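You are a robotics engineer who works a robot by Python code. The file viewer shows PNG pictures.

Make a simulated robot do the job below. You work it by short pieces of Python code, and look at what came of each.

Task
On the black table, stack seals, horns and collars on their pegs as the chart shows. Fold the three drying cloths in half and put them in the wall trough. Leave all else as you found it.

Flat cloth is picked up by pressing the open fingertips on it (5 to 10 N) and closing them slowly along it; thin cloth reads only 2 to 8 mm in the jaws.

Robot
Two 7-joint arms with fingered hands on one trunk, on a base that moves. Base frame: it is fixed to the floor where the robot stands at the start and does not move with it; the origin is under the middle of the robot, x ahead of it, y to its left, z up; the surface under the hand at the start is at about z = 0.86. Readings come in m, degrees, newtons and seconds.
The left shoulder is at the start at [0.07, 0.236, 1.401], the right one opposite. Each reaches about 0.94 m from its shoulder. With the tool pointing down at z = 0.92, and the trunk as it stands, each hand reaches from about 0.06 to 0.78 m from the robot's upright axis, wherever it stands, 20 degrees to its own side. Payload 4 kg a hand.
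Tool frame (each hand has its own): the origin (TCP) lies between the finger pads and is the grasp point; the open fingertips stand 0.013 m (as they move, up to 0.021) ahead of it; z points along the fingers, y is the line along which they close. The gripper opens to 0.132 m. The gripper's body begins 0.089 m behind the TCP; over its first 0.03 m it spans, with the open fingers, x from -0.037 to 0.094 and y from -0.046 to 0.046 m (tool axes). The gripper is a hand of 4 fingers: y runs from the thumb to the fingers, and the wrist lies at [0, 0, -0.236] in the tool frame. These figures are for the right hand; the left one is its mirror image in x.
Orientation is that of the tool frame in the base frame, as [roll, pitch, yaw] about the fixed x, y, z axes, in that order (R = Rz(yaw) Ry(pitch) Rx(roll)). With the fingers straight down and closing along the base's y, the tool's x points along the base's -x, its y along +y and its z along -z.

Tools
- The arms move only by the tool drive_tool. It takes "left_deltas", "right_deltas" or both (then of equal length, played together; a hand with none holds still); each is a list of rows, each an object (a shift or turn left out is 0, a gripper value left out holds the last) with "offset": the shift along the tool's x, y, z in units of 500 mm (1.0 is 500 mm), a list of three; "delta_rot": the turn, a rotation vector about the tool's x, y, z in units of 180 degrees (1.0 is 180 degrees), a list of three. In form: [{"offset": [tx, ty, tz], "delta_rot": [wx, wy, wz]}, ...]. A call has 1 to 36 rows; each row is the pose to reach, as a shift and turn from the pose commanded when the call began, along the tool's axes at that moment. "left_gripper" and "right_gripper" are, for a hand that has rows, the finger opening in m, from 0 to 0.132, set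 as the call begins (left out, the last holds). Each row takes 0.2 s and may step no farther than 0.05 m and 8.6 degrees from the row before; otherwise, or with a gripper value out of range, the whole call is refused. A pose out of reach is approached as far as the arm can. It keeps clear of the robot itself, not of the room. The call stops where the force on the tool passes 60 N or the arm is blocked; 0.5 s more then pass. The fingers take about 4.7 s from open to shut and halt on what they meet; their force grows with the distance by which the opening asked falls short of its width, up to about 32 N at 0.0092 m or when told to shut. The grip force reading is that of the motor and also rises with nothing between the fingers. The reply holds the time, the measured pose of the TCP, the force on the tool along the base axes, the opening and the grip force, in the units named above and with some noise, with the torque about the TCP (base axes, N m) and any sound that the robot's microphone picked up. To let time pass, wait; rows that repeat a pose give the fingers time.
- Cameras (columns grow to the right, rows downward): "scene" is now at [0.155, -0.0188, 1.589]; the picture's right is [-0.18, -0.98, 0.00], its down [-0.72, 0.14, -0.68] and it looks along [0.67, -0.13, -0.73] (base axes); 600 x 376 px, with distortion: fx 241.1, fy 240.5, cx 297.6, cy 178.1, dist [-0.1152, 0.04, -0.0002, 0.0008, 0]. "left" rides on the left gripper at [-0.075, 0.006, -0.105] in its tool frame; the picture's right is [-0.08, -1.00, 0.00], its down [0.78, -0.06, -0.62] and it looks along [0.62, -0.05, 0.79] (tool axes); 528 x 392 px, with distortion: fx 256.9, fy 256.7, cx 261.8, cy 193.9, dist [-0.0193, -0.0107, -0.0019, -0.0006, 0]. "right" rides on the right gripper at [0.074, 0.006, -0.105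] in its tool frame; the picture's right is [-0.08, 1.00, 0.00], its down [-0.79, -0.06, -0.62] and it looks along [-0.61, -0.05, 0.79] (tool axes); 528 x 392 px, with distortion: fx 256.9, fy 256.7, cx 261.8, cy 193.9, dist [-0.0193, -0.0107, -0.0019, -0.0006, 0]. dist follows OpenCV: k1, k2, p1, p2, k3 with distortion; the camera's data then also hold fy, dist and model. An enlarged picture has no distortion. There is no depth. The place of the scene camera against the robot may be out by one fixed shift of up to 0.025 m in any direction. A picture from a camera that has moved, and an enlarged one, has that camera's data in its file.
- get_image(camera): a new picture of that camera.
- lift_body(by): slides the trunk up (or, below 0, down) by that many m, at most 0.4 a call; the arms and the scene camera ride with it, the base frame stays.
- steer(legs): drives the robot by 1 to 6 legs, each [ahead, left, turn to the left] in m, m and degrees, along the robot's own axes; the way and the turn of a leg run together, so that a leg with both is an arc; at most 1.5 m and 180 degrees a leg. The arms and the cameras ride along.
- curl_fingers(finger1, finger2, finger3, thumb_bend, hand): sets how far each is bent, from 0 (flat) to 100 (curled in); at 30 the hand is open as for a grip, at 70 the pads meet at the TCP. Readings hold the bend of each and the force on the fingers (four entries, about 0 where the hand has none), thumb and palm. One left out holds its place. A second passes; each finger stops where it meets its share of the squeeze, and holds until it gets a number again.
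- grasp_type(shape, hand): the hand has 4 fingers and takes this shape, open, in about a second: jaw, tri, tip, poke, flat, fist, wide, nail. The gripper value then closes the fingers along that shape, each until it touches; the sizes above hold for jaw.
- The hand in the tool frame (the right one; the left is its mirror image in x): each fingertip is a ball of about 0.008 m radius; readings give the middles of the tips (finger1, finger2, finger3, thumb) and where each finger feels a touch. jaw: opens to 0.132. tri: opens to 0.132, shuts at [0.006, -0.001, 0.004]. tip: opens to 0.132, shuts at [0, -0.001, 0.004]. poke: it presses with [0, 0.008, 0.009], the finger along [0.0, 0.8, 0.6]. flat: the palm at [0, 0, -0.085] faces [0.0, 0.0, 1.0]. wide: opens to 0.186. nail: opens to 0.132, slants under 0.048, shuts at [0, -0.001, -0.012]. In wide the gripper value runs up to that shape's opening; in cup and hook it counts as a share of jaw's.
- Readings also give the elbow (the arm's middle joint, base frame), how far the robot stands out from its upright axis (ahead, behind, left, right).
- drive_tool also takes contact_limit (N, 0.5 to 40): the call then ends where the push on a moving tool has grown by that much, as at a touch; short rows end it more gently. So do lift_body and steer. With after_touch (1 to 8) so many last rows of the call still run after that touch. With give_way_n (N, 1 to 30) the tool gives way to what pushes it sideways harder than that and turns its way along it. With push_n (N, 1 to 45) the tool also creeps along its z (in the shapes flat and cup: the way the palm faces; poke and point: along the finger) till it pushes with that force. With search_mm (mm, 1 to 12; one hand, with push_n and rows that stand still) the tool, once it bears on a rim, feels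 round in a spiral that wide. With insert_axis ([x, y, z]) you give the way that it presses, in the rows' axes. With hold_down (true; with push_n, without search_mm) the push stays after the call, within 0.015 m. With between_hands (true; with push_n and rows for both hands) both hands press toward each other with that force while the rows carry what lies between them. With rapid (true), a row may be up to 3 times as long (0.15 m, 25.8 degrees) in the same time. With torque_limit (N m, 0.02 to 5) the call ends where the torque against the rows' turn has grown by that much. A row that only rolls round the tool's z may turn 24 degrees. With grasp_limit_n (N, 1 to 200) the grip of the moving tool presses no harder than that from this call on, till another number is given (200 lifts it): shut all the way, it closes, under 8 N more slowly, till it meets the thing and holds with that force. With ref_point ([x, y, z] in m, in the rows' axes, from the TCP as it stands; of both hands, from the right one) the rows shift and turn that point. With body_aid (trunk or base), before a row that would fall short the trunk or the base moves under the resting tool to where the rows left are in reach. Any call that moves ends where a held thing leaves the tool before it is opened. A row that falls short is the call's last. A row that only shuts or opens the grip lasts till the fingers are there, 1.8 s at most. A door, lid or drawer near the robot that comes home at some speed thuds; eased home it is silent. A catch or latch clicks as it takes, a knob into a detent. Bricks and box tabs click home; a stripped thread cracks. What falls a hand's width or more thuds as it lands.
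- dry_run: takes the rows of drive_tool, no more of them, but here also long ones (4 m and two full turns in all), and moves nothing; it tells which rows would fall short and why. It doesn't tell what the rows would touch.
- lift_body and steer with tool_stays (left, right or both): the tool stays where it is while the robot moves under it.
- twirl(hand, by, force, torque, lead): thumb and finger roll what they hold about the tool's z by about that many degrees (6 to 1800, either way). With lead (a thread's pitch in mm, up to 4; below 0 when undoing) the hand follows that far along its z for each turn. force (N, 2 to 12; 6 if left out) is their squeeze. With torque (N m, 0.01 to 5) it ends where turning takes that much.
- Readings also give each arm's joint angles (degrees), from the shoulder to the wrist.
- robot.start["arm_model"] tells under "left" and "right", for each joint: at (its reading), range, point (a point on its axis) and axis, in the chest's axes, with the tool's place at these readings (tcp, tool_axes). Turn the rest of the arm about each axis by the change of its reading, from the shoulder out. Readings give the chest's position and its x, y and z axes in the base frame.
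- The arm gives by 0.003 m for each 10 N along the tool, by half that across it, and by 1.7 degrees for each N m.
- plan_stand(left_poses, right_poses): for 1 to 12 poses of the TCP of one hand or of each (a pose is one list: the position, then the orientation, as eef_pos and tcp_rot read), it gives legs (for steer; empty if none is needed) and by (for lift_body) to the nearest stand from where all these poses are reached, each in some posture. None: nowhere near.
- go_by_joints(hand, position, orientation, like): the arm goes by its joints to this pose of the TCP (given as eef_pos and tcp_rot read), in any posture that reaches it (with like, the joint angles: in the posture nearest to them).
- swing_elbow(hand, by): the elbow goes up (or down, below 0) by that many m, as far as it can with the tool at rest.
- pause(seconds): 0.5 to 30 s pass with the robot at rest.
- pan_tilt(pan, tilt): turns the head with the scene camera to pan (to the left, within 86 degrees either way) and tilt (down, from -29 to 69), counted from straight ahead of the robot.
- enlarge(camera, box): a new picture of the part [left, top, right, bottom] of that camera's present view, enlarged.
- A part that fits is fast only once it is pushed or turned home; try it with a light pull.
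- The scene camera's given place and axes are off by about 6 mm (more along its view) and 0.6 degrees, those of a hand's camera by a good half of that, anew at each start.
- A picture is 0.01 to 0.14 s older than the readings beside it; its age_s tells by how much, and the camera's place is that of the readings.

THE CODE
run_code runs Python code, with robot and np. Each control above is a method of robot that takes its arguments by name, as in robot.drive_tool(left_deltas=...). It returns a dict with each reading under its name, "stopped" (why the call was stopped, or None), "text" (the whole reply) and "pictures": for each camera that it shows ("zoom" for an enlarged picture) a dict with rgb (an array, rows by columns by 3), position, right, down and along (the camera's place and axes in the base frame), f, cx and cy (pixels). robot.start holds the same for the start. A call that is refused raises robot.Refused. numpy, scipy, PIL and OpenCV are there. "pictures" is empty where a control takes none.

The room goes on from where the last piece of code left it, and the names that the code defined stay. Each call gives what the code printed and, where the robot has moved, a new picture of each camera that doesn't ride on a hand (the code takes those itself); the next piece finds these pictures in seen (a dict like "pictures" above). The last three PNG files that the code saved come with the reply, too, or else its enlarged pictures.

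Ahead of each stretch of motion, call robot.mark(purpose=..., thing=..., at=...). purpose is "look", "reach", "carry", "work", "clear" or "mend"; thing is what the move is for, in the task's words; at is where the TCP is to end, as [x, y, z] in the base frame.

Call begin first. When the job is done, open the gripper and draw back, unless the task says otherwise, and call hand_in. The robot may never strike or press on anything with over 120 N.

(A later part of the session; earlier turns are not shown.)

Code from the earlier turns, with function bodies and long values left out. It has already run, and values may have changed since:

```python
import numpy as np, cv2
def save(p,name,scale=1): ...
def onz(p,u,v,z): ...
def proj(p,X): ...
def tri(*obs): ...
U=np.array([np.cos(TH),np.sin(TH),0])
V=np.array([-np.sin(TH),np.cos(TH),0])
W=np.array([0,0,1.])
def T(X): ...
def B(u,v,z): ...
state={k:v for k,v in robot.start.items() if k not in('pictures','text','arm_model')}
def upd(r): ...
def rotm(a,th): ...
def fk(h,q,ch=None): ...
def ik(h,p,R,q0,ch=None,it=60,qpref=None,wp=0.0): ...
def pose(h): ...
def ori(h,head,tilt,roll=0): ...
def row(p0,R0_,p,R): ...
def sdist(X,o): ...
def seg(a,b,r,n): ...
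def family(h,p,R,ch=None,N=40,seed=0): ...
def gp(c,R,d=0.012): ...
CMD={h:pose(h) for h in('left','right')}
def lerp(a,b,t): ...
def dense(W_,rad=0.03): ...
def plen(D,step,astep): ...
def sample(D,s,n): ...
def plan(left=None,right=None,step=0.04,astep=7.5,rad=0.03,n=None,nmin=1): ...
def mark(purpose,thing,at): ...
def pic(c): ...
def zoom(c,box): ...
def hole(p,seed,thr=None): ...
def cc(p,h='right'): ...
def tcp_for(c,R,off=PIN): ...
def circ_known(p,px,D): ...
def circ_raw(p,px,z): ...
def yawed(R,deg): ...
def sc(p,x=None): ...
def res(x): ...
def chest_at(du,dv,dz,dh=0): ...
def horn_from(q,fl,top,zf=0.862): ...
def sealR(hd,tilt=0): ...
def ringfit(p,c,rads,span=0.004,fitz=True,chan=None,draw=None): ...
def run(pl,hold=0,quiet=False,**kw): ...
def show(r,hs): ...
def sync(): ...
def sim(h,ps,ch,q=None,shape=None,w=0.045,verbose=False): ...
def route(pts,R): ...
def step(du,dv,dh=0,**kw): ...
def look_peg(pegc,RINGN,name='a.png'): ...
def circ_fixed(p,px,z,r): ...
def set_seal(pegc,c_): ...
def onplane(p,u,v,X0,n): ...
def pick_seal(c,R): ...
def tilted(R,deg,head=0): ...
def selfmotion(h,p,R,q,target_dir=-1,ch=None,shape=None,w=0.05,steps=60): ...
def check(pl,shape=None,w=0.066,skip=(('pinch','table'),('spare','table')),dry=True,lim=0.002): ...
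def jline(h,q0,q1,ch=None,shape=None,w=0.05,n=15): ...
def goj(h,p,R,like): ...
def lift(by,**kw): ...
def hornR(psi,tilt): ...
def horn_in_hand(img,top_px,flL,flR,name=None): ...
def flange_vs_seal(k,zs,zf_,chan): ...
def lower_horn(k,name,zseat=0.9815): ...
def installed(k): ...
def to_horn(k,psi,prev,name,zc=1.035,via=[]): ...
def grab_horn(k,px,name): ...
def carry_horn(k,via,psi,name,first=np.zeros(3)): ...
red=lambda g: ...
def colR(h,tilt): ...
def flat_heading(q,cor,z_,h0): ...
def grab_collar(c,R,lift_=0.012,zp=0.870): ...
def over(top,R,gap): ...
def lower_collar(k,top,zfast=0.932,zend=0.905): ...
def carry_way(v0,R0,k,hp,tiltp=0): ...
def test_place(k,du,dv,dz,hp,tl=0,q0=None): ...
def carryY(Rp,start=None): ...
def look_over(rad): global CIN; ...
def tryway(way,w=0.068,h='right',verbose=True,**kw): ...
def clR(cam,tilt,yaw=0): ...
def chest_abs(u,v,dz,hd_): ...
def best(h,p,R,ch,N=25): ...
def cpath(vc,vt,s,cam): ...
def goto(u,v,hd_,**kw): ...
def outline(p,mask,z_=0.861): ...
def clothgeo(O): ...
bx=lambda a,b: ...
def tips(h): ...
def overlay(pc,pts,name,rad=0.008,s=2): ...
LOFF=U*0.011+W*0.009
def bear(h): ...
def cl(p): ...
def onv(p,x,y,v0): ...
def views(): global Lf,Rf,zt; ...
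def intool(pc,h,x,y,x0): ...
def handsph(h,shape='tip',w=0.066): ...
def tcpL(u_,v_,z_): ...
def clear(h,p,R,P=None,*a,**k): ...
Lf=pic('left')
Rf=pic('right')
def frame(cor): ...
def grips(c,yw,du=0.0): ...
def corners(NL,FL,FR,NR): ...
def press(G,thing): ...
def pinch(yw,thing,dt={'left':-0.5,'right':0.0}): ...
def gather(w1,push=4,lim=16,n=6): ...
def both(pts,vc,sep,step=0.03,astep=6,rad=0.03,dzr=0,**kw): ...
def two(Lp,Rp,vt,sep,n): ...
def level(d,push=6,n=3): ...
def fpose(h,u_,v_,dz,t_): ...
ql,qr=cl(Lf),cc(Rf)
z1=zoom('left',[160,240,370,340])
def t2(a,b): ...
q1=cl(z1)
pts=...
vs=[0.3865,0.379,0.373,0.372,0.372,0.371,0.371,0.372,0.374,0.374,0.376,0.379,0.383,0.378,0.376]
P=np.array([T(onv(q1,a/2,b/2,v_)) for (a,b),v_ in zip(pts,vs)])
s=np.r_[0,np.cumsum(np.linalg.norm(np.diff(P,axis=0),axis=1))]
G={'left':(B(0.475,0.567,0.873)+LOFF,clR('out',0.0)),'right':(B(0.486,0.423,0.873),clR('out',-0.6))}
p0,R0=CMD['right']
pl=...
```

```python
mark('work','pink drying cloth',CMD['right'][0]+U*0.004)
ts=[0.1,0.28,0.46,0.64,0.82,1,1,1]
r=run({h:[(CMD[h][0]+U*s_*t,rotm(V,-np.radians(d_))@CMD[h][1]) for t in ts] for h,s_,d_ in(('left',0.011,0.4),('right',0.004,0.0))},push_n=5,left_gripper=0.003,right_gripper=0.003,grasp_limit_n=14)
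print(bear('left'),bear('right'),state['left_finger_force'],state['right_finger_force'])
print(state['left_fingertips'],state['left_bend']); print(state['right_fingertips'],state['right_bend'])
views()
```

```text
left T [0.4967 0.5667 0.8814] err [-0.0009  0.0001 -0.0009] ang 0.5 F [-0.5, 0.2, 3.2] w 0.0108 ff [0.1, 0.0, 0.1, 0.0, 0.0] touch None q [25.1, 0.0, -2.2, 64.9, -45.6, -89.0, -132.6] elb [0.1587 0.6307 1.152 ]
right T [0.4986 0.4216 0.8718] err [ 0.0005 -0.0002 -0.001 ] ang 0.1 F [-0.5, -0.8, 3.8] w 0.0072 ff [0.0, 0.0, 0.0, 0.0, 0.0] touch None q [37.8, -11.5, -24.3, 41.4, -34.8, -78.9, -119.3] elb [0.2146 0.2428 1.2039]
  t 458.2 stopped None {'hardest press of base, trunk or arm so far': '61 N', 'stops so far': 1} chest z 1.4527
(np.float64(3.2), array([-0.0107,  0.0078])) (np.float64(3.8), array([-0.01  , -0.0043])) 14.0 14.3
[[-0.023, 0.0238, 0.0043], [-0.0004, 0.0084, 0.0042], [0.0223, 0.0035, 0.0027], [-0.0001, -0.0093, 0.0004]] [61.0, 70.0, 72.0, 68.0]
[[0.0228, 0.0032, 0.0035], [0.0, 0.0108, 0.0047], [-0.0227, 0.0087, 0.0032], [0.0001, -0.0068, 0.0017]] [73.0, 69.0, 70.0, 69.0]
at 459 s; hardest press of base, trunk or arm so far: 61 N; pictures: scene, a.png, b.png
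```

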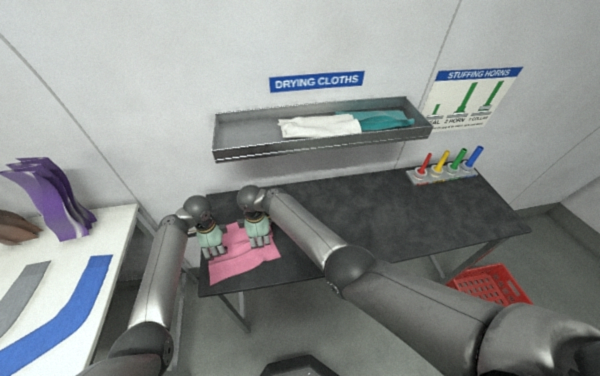

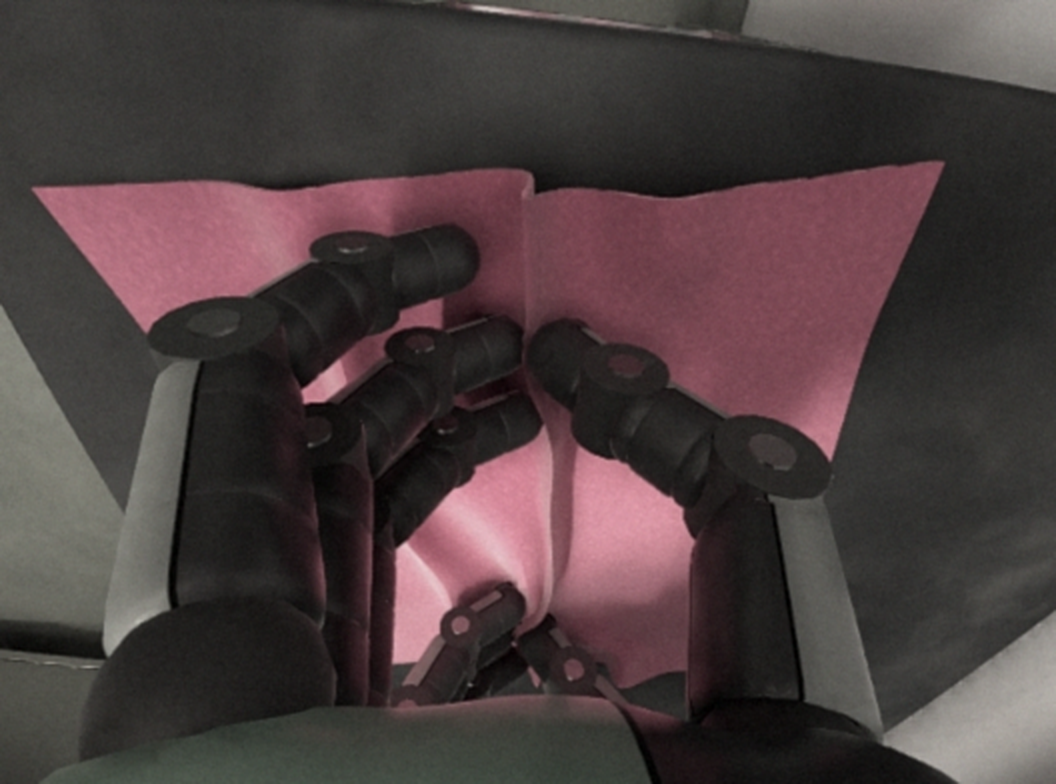

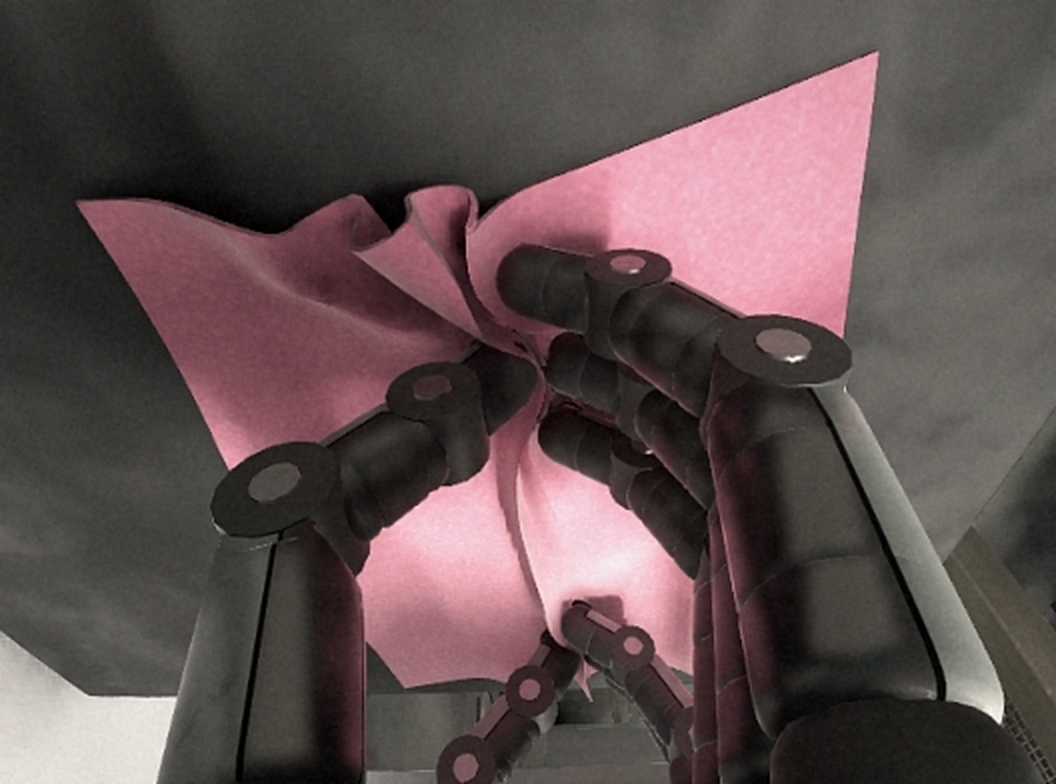

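```python
vc=0.494; sep=0.0735
mark('carry','pink drying cloth',B(0.72,0.29,1.35))
r=run({h:[(CMD[h][0]+W*dz,CMD[h][1]) for dz in (0.004,0.011,0.02,0.032,0.045)] for h in G})
print(state['left_finger_force'],state['right_finger_force'])
views()
```

```text
left T [0.4976 0.5675 0.9253] err [ 0.0009  0.0007 -0.0011] ang 0.2 F [-0.1, 0.1, -0.3] w 0.0022 ff [0.0, 0.1, 0.1, 0.0, 0.0] touch None q [24.8, -4.7, 5.5, 72.0, -50.1, -98.7, -133.7] elb [0.1566 0.6061 1.1519]
right T [0.4983 0.4216 0.9152] err [-0.0004 -0.0001 -0.0016] ang 0.1 F [-0.1, -0.5, -0.5] w 0.0034 ff [0.0, 0.0, 0.0, 0.0, 0.0] touch None q [35.3, -12.5, -18.3, 51.3, -41.2, -88.7, -116.3] elb [0.2039 0.2453 1.1949]
  t 460.1 stopped None {'hardest press of base, trunk or arm so far': '61 N', 'stops so far': 1} chest z 1.4527
2.8 3.7
at 461 s; hardest press of base, trunk or arm so far: 61 N; pictures: scene, a.png, b.png
```

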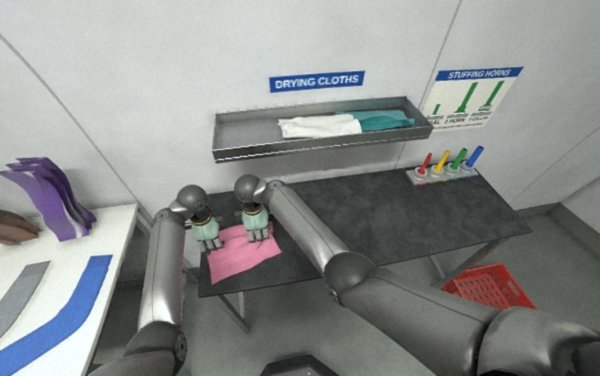

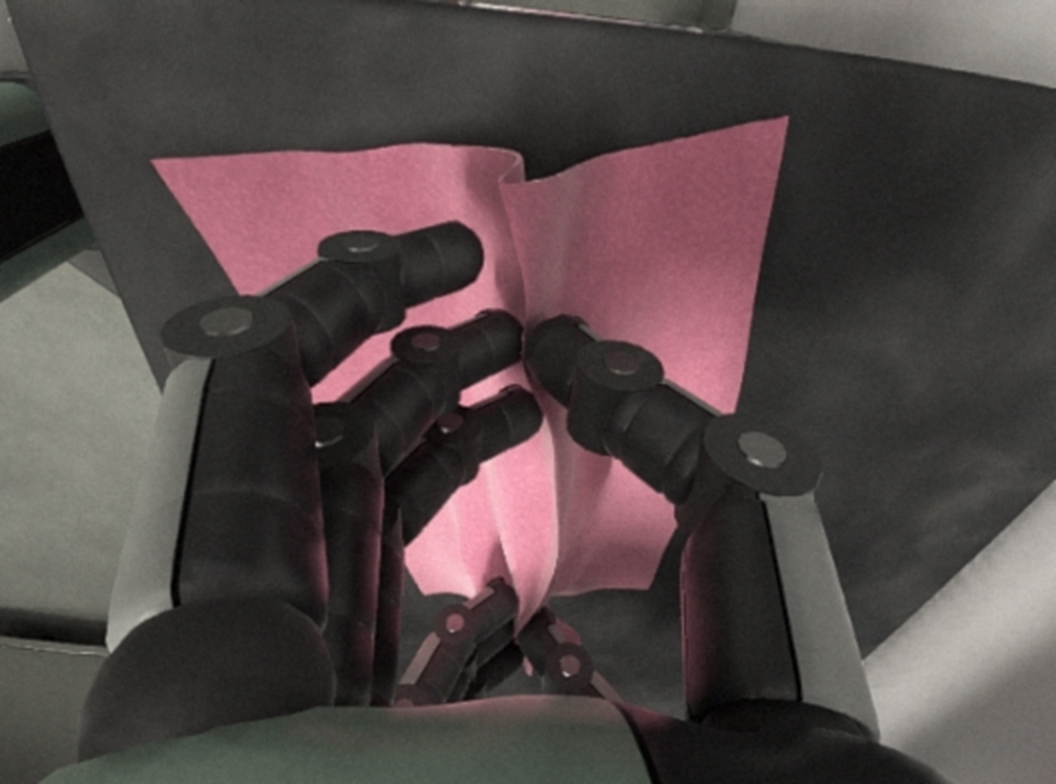

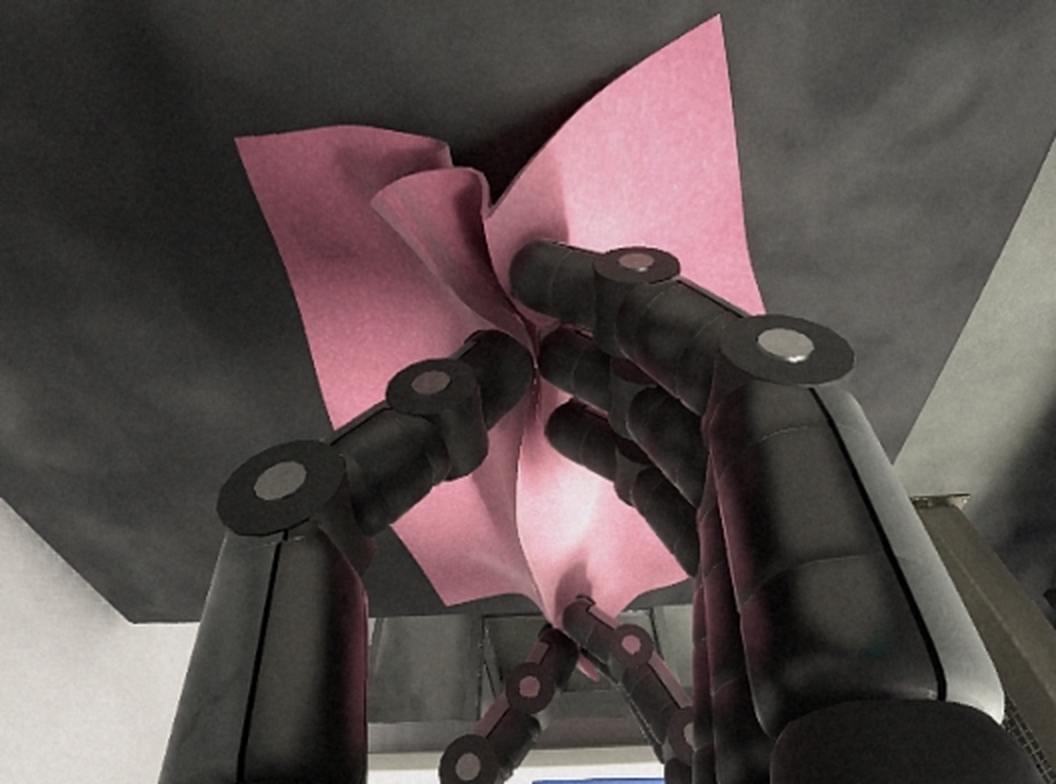

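```python
sep=0.073
pl=both([(0.485,vc,0.97,6),(0.478,vc,1.03,18)],vc,sep,step=0.025,astep=5)
assert check(pl,w=0.011)
r=run(pl)
views()
p=pic('scene'); x,y=np.ravel(proj(sc(p),np.array([B(0.48,0.495,0.97)])))[:2]
zt=zoom('scene',[x-64,y-40,x+64,y+40]); save(zt,'c.png',2)
```

```text
left 6 rows; ikerr 0.000 q [  17.  -12.   11.  102.  -56. -104. -136.] margins [ 83.  11. 136.  42.  28.  10.  36.] elbow [0.1101 0.5628 1.1357] [(0.074, 0, 'fore', 'tL'), (0.074, 0, 'fore', 'tfloor'), (0.074, 0, 'wrist', 'tL'), (0.074, 0, 'wrist', 'tfloor'), (0.076, 0, 'fore', 'tlip')]
right 6 rows; ikerr 0.000 q [  23.  -10.  -22.   89.  -49. -101. -108.] margins [ 89.  10. 125.  53.  35.  14.  57.] elbow [0.1415 0.2361 1.1507] [(0.045, 0, 'fore', 'tfloor'), (0.045, 0, 'wrist', 'tfloor'), (0.047, 0, 'fore', 'tlip'), (0.047, 0, 'wrist', 'tlip'), (0.057, 0, 'body', 'tfloor')]
['every row is in reach']
left T [0.4894 0.5669 1.0392] err [ 0.0004 -0.0001  0.0002] ang 0.4 F [-0.2, 0.2, -0.3] w 0.0007 ff [0.1, 0.0, 0.1, 0.0, 0.1] touch None q [14.3, -9.5, 5.4, 104.3, -42.3, -103.0, -144.7] elb [0.0983 0.5769 1.128 ]
right T [0.4784 0.4208 1.03  ] err [ 0.0004 -0.0002  0.    ] ang 0.4 F [0.3, -0.2, -0.7] w 0.0029 ff [0.0, 0.0, 0.1, 0.1, 0.1] touch None q [82.4, 7.3, -101.4, 85.3, -72.6, -24.2, -12.8] elb [0.3299 0.1478 1.4009]
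  t 465.0 stopped None {'hardest press of base, trunk or arm so far': '61 N', 'stops so far': 1} chest z 1.4527
at 467 s; hardest press of base, trunk or arm so far: 61 N; pictures: scene, a.png, b.png, c.png
```

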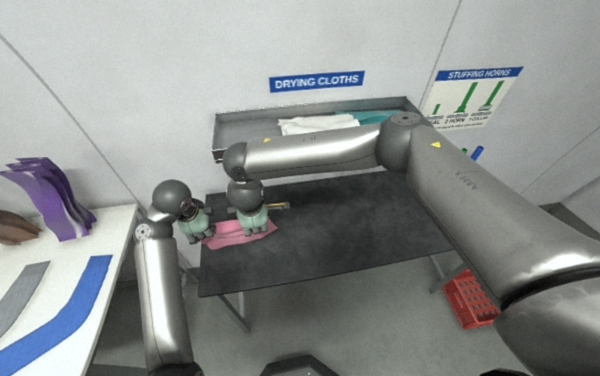

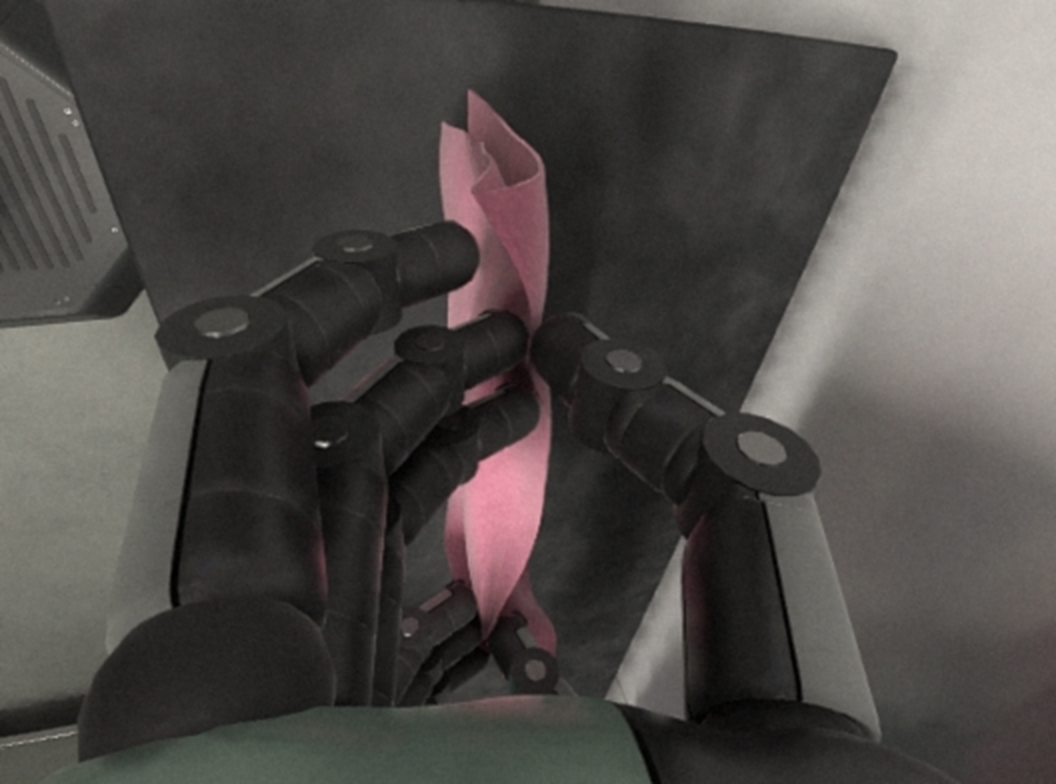

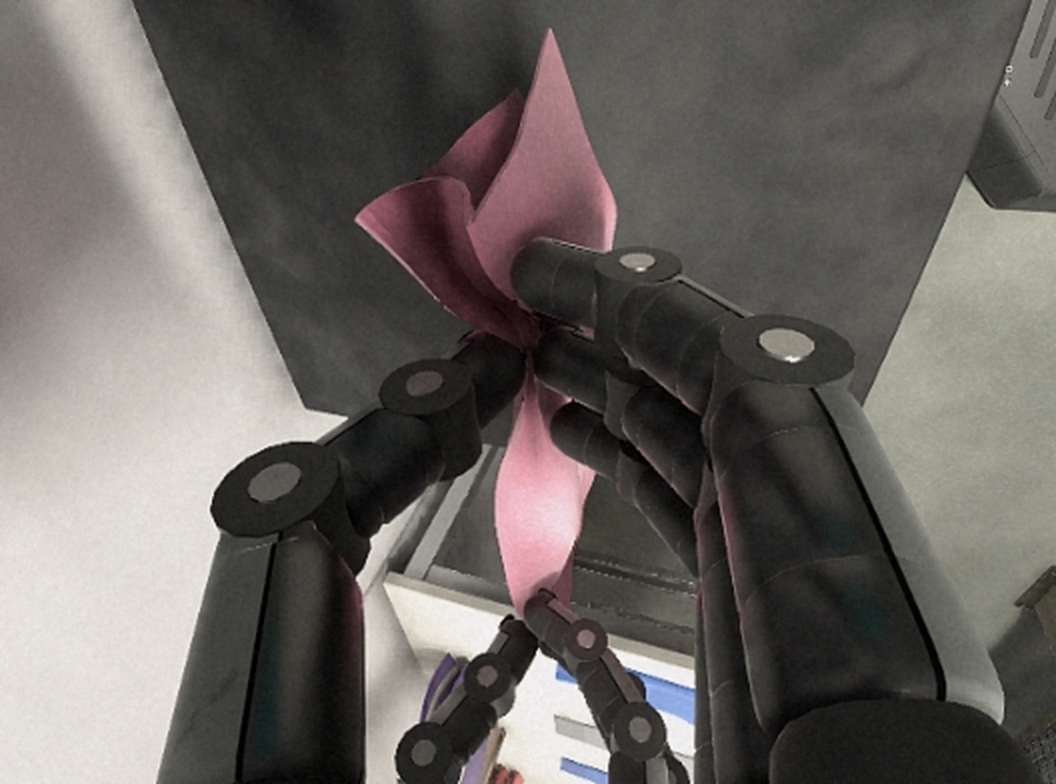

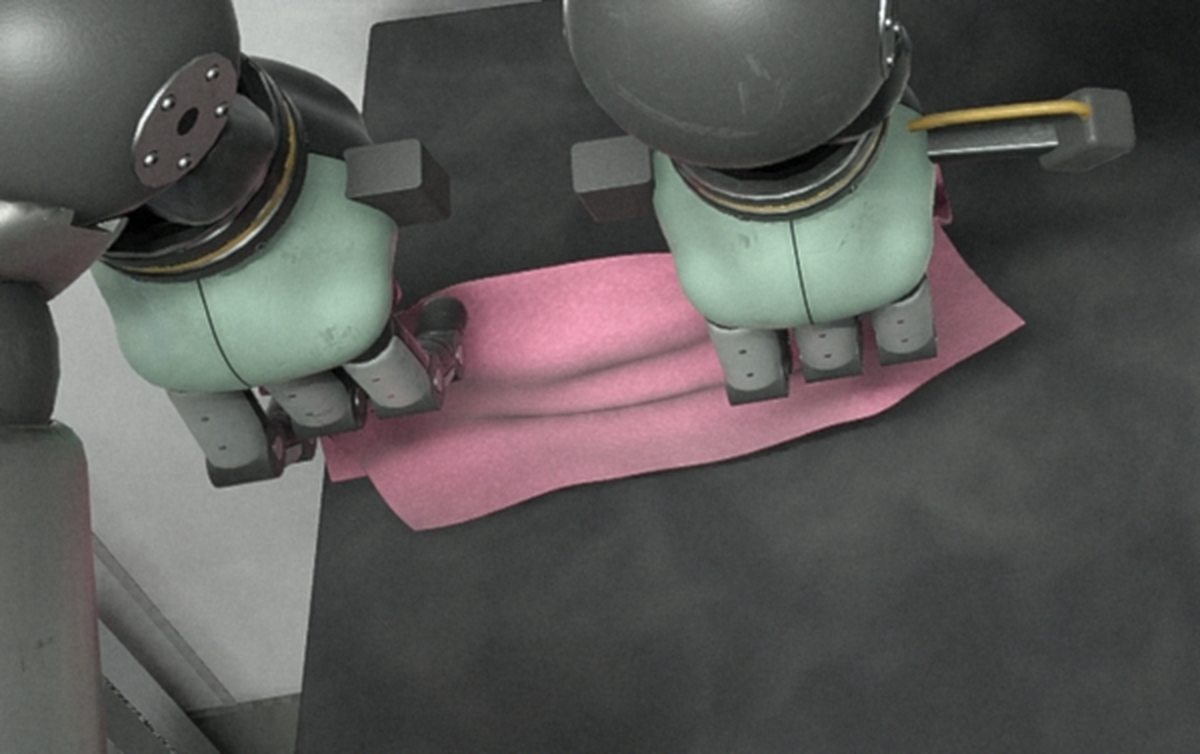

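```python
ql,qr,qs=cl(Lf),cc(Rf),sc(zt)
def tt(*o):
    X,e=tri(*[(q_,a/2-.25,b/2-.25) for q_,a,b in o]); return T(X),np.round(e,4)
print('FL',*tt((ql,469,89),(qs,330,482)))
print('NL',*tt((ql,443,121),(qs,415,530)))
print('NR',*tt((qr,550,27),(qs,1025,323)))
for z_ in (0.91,0.92,0.93,0.94): print('FR',T(onz(qr,517/2,88/2,z_)))
print(state['left_finger_force'],state['right_finger_force'],state['left_fingertips'],state['right_fingertips'])
z1=zoom('left',[200,110,330,220]); save(z1,'a.png',2)
z2=zoom('right',[200,260,330,350]); save(z2,'b.png',2)
vt=0.36
way=[(0.485,0.47,1.14,32),(0.50,0.43,1.25,50),(0.53,0.39,1.355,60),(0.60,vt,1.385,58),(0.69,vt,1.375,55),(0.732,vt,1.35,55)]
pl=both(way,vt,sep,step=0.03,astep=5,rad=0.04)
print(check(pl,w=0.011))
q=np.array(state['right_joint angles'])
for p_,R_ in pl['right'][::2]:
    q,e,a,P=ik('right',p_,R_,q); print(T(p_),np.round(q),T(P[3]))
```

```text
FL [0.4892 0.6112 0.9107] [0.0037 0.0037]
NL [0.487  0.5917 0.869 ] [0.0037 0.0037]
NR [0.4992 0.357  0.9246] [0.0019 0.0019]
FR [0.5176 0.3785 0.91  ]
FR [0.5141 0.377  0.92  ]
FR [0.5107 0.3756 0.93  ]
FR [0.5072 0.3741 0.94  ]
0.3 0.7 [[-0.0226, 0.0209, 0.0058], [-0.0003, 0.0082, 0.0068], [0.0231, 0.0029, 0.0055], [0.0002, -0.0084, 0.0036]] [[0.0227, 0.0057, 0.0053], [-0.0002, 0.0078, 0.0062], [-0.0229, 0.0117, 0.0052], [0.0004, -0.0096, 0.0033]]
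left 20 rows; ikerr 0.000 q [  66.    2.  -32.   70.  -36.  -76. -114.] margins [ 81.  12. 115.  19.  38.  10.  28.] elbow [0.3109 0.6316 1.3366] [(0.01, 19, 'pinch', 'wall'), (0.061, 6, 'pinch', 'tL'), (0.063, 6, 'pinch', 'tlip'), (0.066, 5, 'pinch', 'tfloor'), (0.081, 19, 'body', 'wall')]
right 20 rows; ikerr 0.000 q [ 109.   22. -105.   77.  -54.  -26.  -38.] margins [ 52.  31.  41.  23.   0.  77. 134.] elbow [0.3033 0.06   1.5546] [(0.01, 19, 'pinch', 'wall'), (0.062, 4, 'pinch', 'tfloor'), (0.062, 6, 'pinch', 'tlip'), (0.081, 19, 'body', 'wall'), (0.091, 0, 'body', 'tfloor')]
['every row is in reach']
True
[0.4794 0.4173 1.046 ] [  84.    8. -101.   87.  -73.  -25.  -12.] [0.3306 0.1439 1.4086]
[0.4829 0.4047 1.1043] [  89.   11. -100.   97.  -79.  -30.   -4.] [0.332  0.1272 1.4403]
[0.4881 0.3889 1.1617] [ 94.  13. -98. 106. -84. -34.   4.] [0.3301 0.113  1.4722]
[0.4956 0.3688 1.2174] [ 104.   15. -103.  114.  -84.  -36.   12.] [0.3212 0.1036 1.5268]
[0.5066 0.3484 1.2725] [ 111.   17. -106.  119.  -84.  -37.   15.] [0.306  0.0897 1.57  ]
[0.5222 0.3278 1.3263] [ 116.   21. -104.  121.  -84.  -38.   12.] [0.2892 0.064  1.5939]
[0.558  0.3051 1.3667] [ 118.   27. -102.  117.  -79.  -37.   -1.] [0.2747 0.0297 1.5969]
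[0.6129 0.2888 1.3813] [ 116.   30. -101.  106.  -71.  -34.  -17.] [0.2731 0.0157 1.5863]
[0.6722 0.287  1.3761] [ 113.   27. -102.   92.  -63.  -30.  -29.] [0.2861 0.032  1.5735]
[0.7217 0.287  1.3561] [ 109.   23. -104.   80.  -56.  -27.  -37.] [0.3006 0.0539 1.5565]
at 467 s; hardest press of base, trunk or arm so far: 61 N; pictures: scene, a.png, b.png
```

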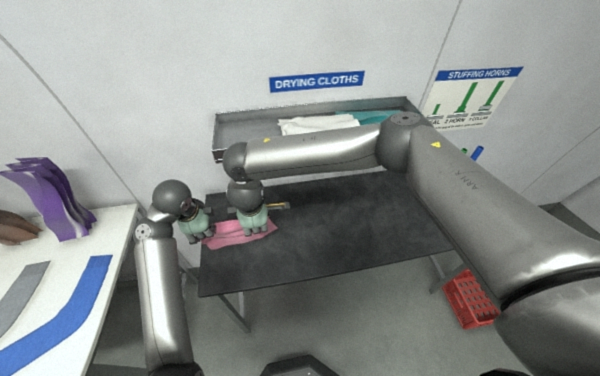

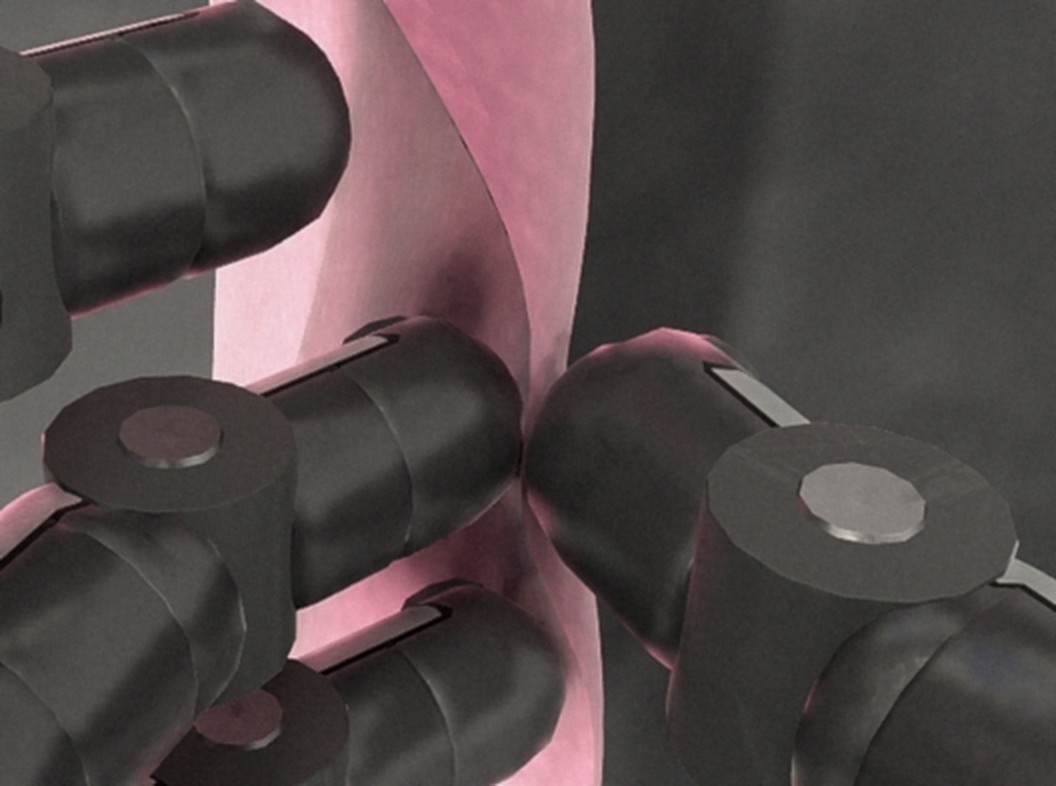

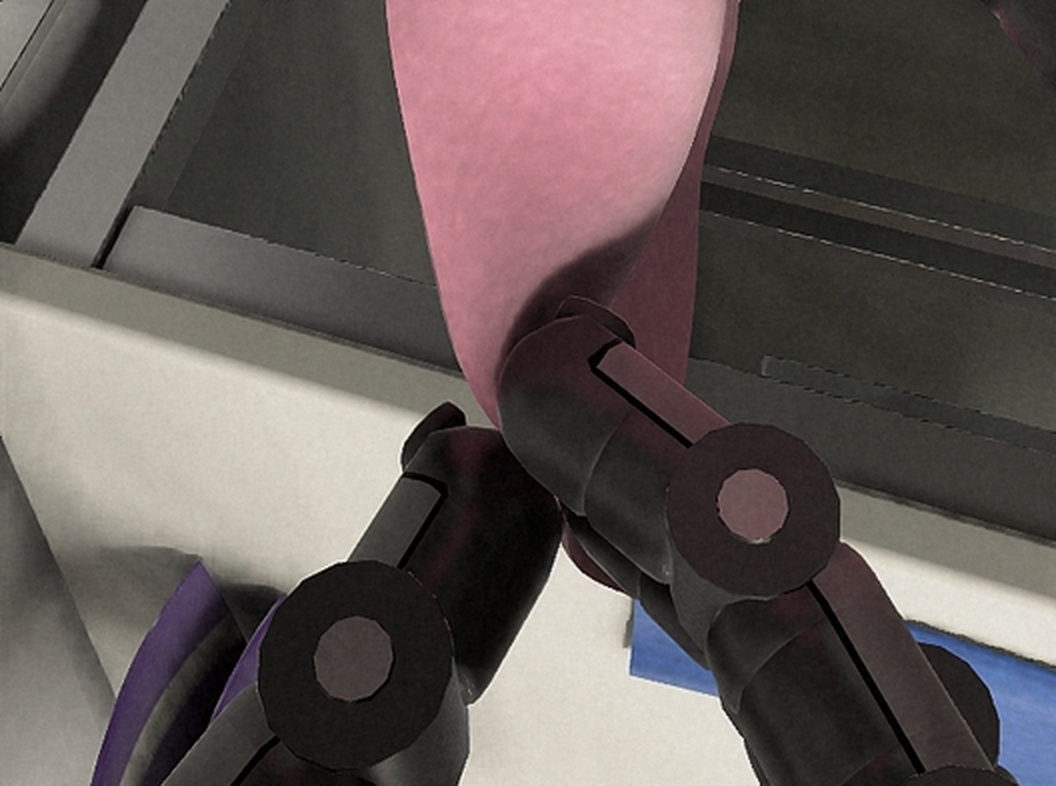

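```python
print(state['left_bend'],state['right_bend'])
for h in('left','right'):
    b=state[h+'_bend']
    r=upd(robot.curl_fingers(finger2=b[1]+2.5,thumb_bend=b[3]+2.5,hand=h))
    print(h,state[h+'_bend'],state[h+'_finger_force'],state[h+'_gripper_width'],state[h+'_fingertips'],r['stopped'])
print(r['text'])
views()
```

```text
[62.0, 69.0, 72.0, 70.0] [71.0, 69.0, 68.0, 69.0]
left [62.0, 69.0, 72.0, 71.0] 0.1 0.0221 [[-0.0226, 0.0209, 0.0058], [0.0001, 0.01, 0.0056], [0.0231, 0.0029, 0.0055], [-0.0005, -0.0083, 0.002]] None
right [71.0, 69.0, 68.0, 70.0] 0.0 0.0125 [[0.0227, 0.0057, 0.0053], [-0.0002, 0.0078, 0.0062], [-0.0229, 0.0117, 0.0052], [-0.0002, -0.0095, 0.003]] None
clock: 468.4
left_eef_pos: [0.5725, 0.4827, 1.0391]
left_tcp_rot: [-162.2, -0.3, -99.0]
left_force: [-0.3, 0.2, -0.3]
left_mean force: [-0.27, 0.16, -0.22]
left_moment: [-0.05, -0.03, -0.05]
left_gripper_width: 0.0221
left_finger_force: 0.1
left_shape: fingers
left_bend: [62.0, 69.0, 72.0, 71.0]
left_finger forces: [0.0, 0.0, 0.0, 0.0, 0.0, 0.0]
left_fingertips: [[-0.0226, 0.0209, 0.0058], [0.0001, 0.01, 0.0056], [0.0231, 0.0029, 0.0055], [-0.0005, -0.0083, 0.002]]
left_joint angles: [14.3, -9.5, 5.5, 104.3, -42.4, -103.0, -144.7]
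left_elbow: [0.1879, 0.5542, 1.128]
right_eef_pos: [0.5385, 0.3401, 1.0299]
right_tcp_rot: [-162.1, 0.4, -98.9]
right_force: [0.5, -0.3, -0.4]
right_mean force: [0.44, -0.29, -0.35]
right_moment: [0.04, 0.08, 0.03]
right_gripper_width: 0.0125
right_finger_force: 0.0
right_shape: fingers
right_bend: [71.0, 69.0, 68.0, 70.0]
right_finger forces: [0.1, 0.1, 0.1, 0.0, 0.0, 0.0]
right_fingertips: [[0.0227, 0.0057, 0.0053], [-0.0002, 0.0078, 0.0062], [-0.0229, 0.0117, 0.0052], [-0.0002, -0.0095, 0.003]]
right_joint angles: [82.4, 7.3, -101.4, 85.3, -72.7, -24.2, -12.9]
right_elbow: [0.3491, 0.0938, 1.4]
trunk travel left (down, up): [-0.932, 0.008]
robot x, y, heading: [-0.0204, 0.4038, -8.8]
stands out: [0.62, 0.29, 0.3, 0.32]
chest position: [-0.0177, 0.403, 1.4527]
chest axes: [[0.9885, -0.151, -0.0036], [0.151, 0.9885, -0.0003], [0.0036, -0.0003, 1.0]]
head pan, tilt: [-10.6, 47.1]
hardest press of base, trunk or arm so far: 61 N
stops so far: 1
at 468 s; hardest press of base, trunk or arm so far: 61 N; pictures: scene, a.png, b.png
```

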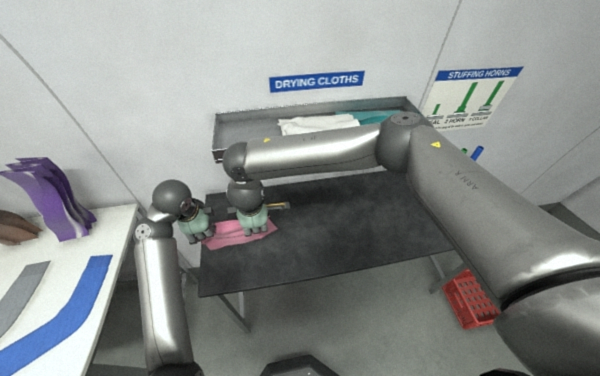

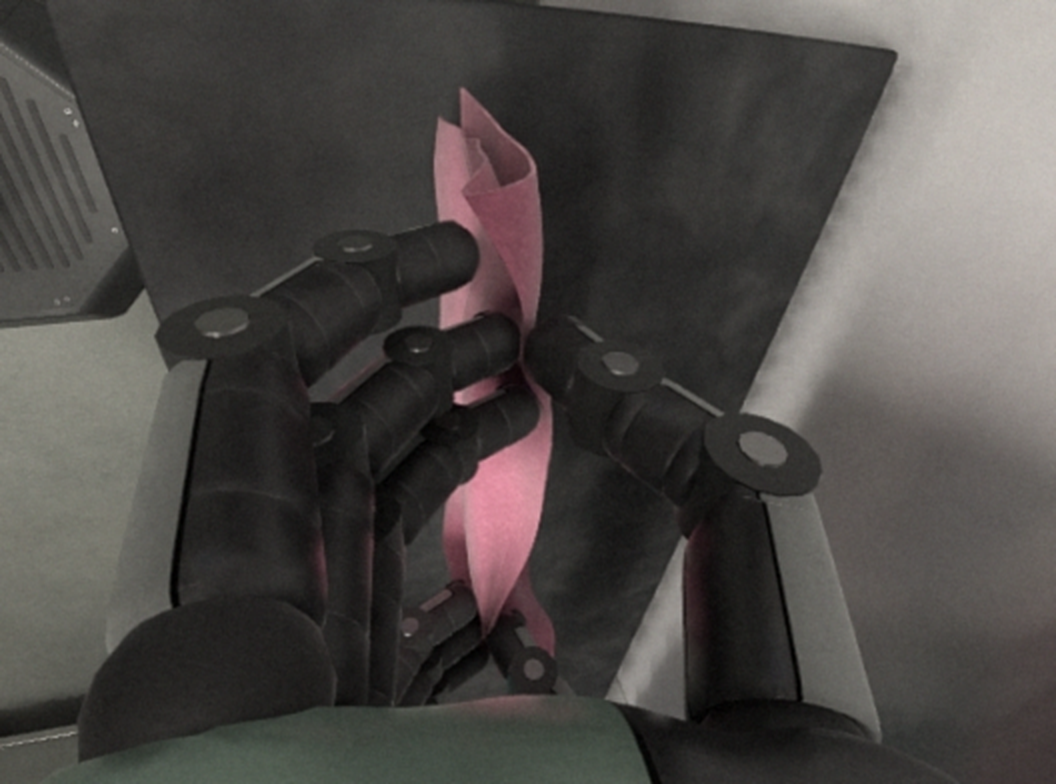

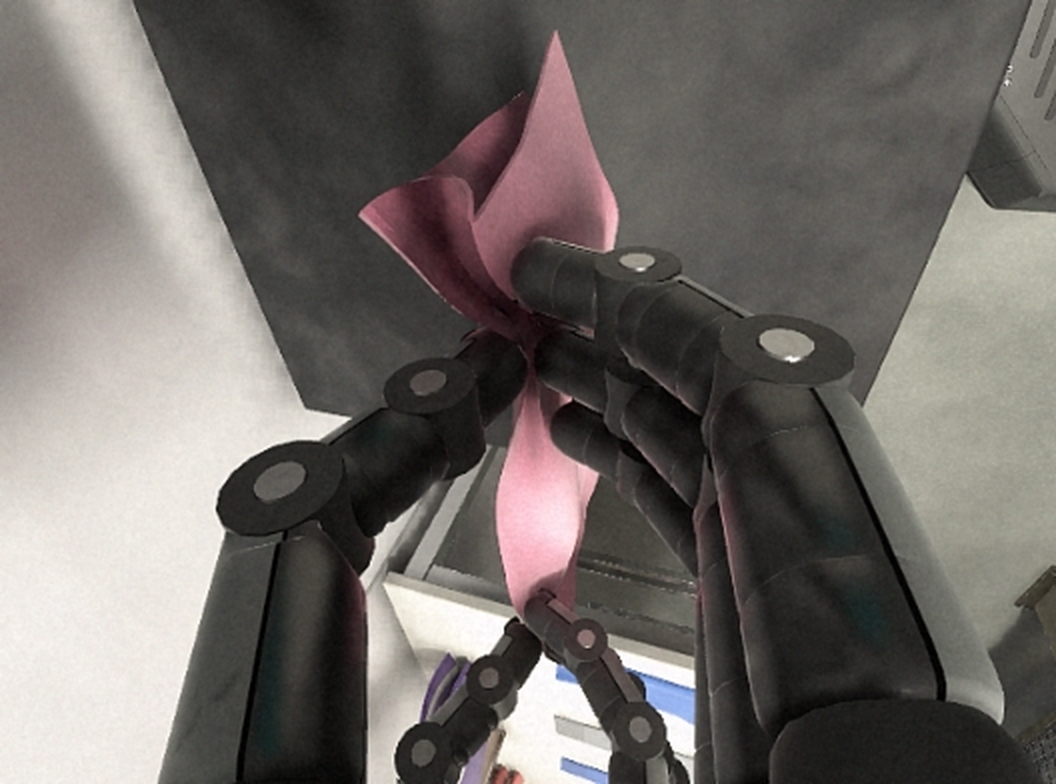

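```python
vt=0.366
Lw=[(0.485,0.475,1.14,32),(0.495,0.44,1.26,51),(0.52,0.40,1.37,62),(0.59,vt,1.405,60),(0.69,vt,1.395,56),(0.73,vt,1.365,55)]
Rt=[25,36,45,49,52,54]
pl=plan(left=[(B(u_,v_+sep,z_)+LOFF,clR('out',t_)) for u_,v_,z_,t_ in Lw],right=[(B(u_,v_-sep,z_),clR('out',t_)) for (u_,v_,z_,_),t_ in zip(Lw,Rt)],step=0.028,astep=8,rad=0.04)
d=[np.linalg.norm(a[0]-LOFF-b[0]) for a,b in zip(pl['left'],pl['right'])]; print(np.round([min(d),max(d)],4))
assert check(pl,shape='jaw',w=0.011) and max(d)<0.149
mark('carry','pink drying cloth',pl['right'][-1][0])
r=run(pl)
views()
p=pic('scene'); x,y=np.ravel(proj(sc(p),np.array([B(0.70,0.36,1.27)])))[:2]
zt=zoom('scene',[x-80,y-50,x+80,y+50]); save(zt,'c.png',2)
```

```text
[0.146  0.1461]
left 23 rows; ikerr 0.000 q [  66.    2.  -30.   71.  -37.  -78. -115.] margins [ 81.  12. 117.  17.  37.  10.  28.] elbow [0.312  0.6292 1.3392] [(0.012, 22, 'pinch', 'wall'), (0.066, 7, 'pinch', 'tL'), (0.068, 7, 'pinch', 'tlip'), (0.071, 5, 'pinch', 'tfloor'), (0.083, 22, 'body', 'wall')]
right 23 rows; ikerr 0.000 q [ 110.   21. -103.   76.  -57.  -25.  -38.] margins [ 51.  31.  44.  31.   0.  90. 134.] elbow [0.3036 0.0668 1.5606] [(0.012, 22, 'pinch', 'wall'), (0.06, 4, 'pinch', 'tfloor'), (0.06, 6, 'pinch', 'tlip'), (0.082, 22, 'body', 'wall'), (0.089, 0, 'body', 'tfloor')]
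['every row is in reach']
left T [0.7398 0.4377 1.3734] err [-0.0012 -0.0013 -0.0006] ang 0.6 F [-0.2, 0.2, 0.0] w 0.0221 ff [0.0, 0.1, 0.0, 0.0, 0.1] touch None q [64.7, 1.7, -28.7, 74.3, -35.2, -79.4, -117.6] elb [0.309  0.6274 1.3288]
right T [0.731  0.2941 1.365 ] err [0.001  0.0011 0.    ] ang 0.3 F [0.7, -0.2, -0.6] w 0.0125 ff [0.0, 0.0, 0.0, 0.0, 0.0] touch None q [119.5, 17.3, -119.1, 78.9, -50.4, -16.8, -28.2] elb [0.2894 0.0844 1.6072]
  t 474.0 stopped None {'hardest press of base, trunk or arm so far': '61 N', 'stops so far': 1} chest z 1.4528
at 474 s; hardest press of base, trunk or arm so far: 61 N; pictures: scene, a.png, b.png, c.png
```

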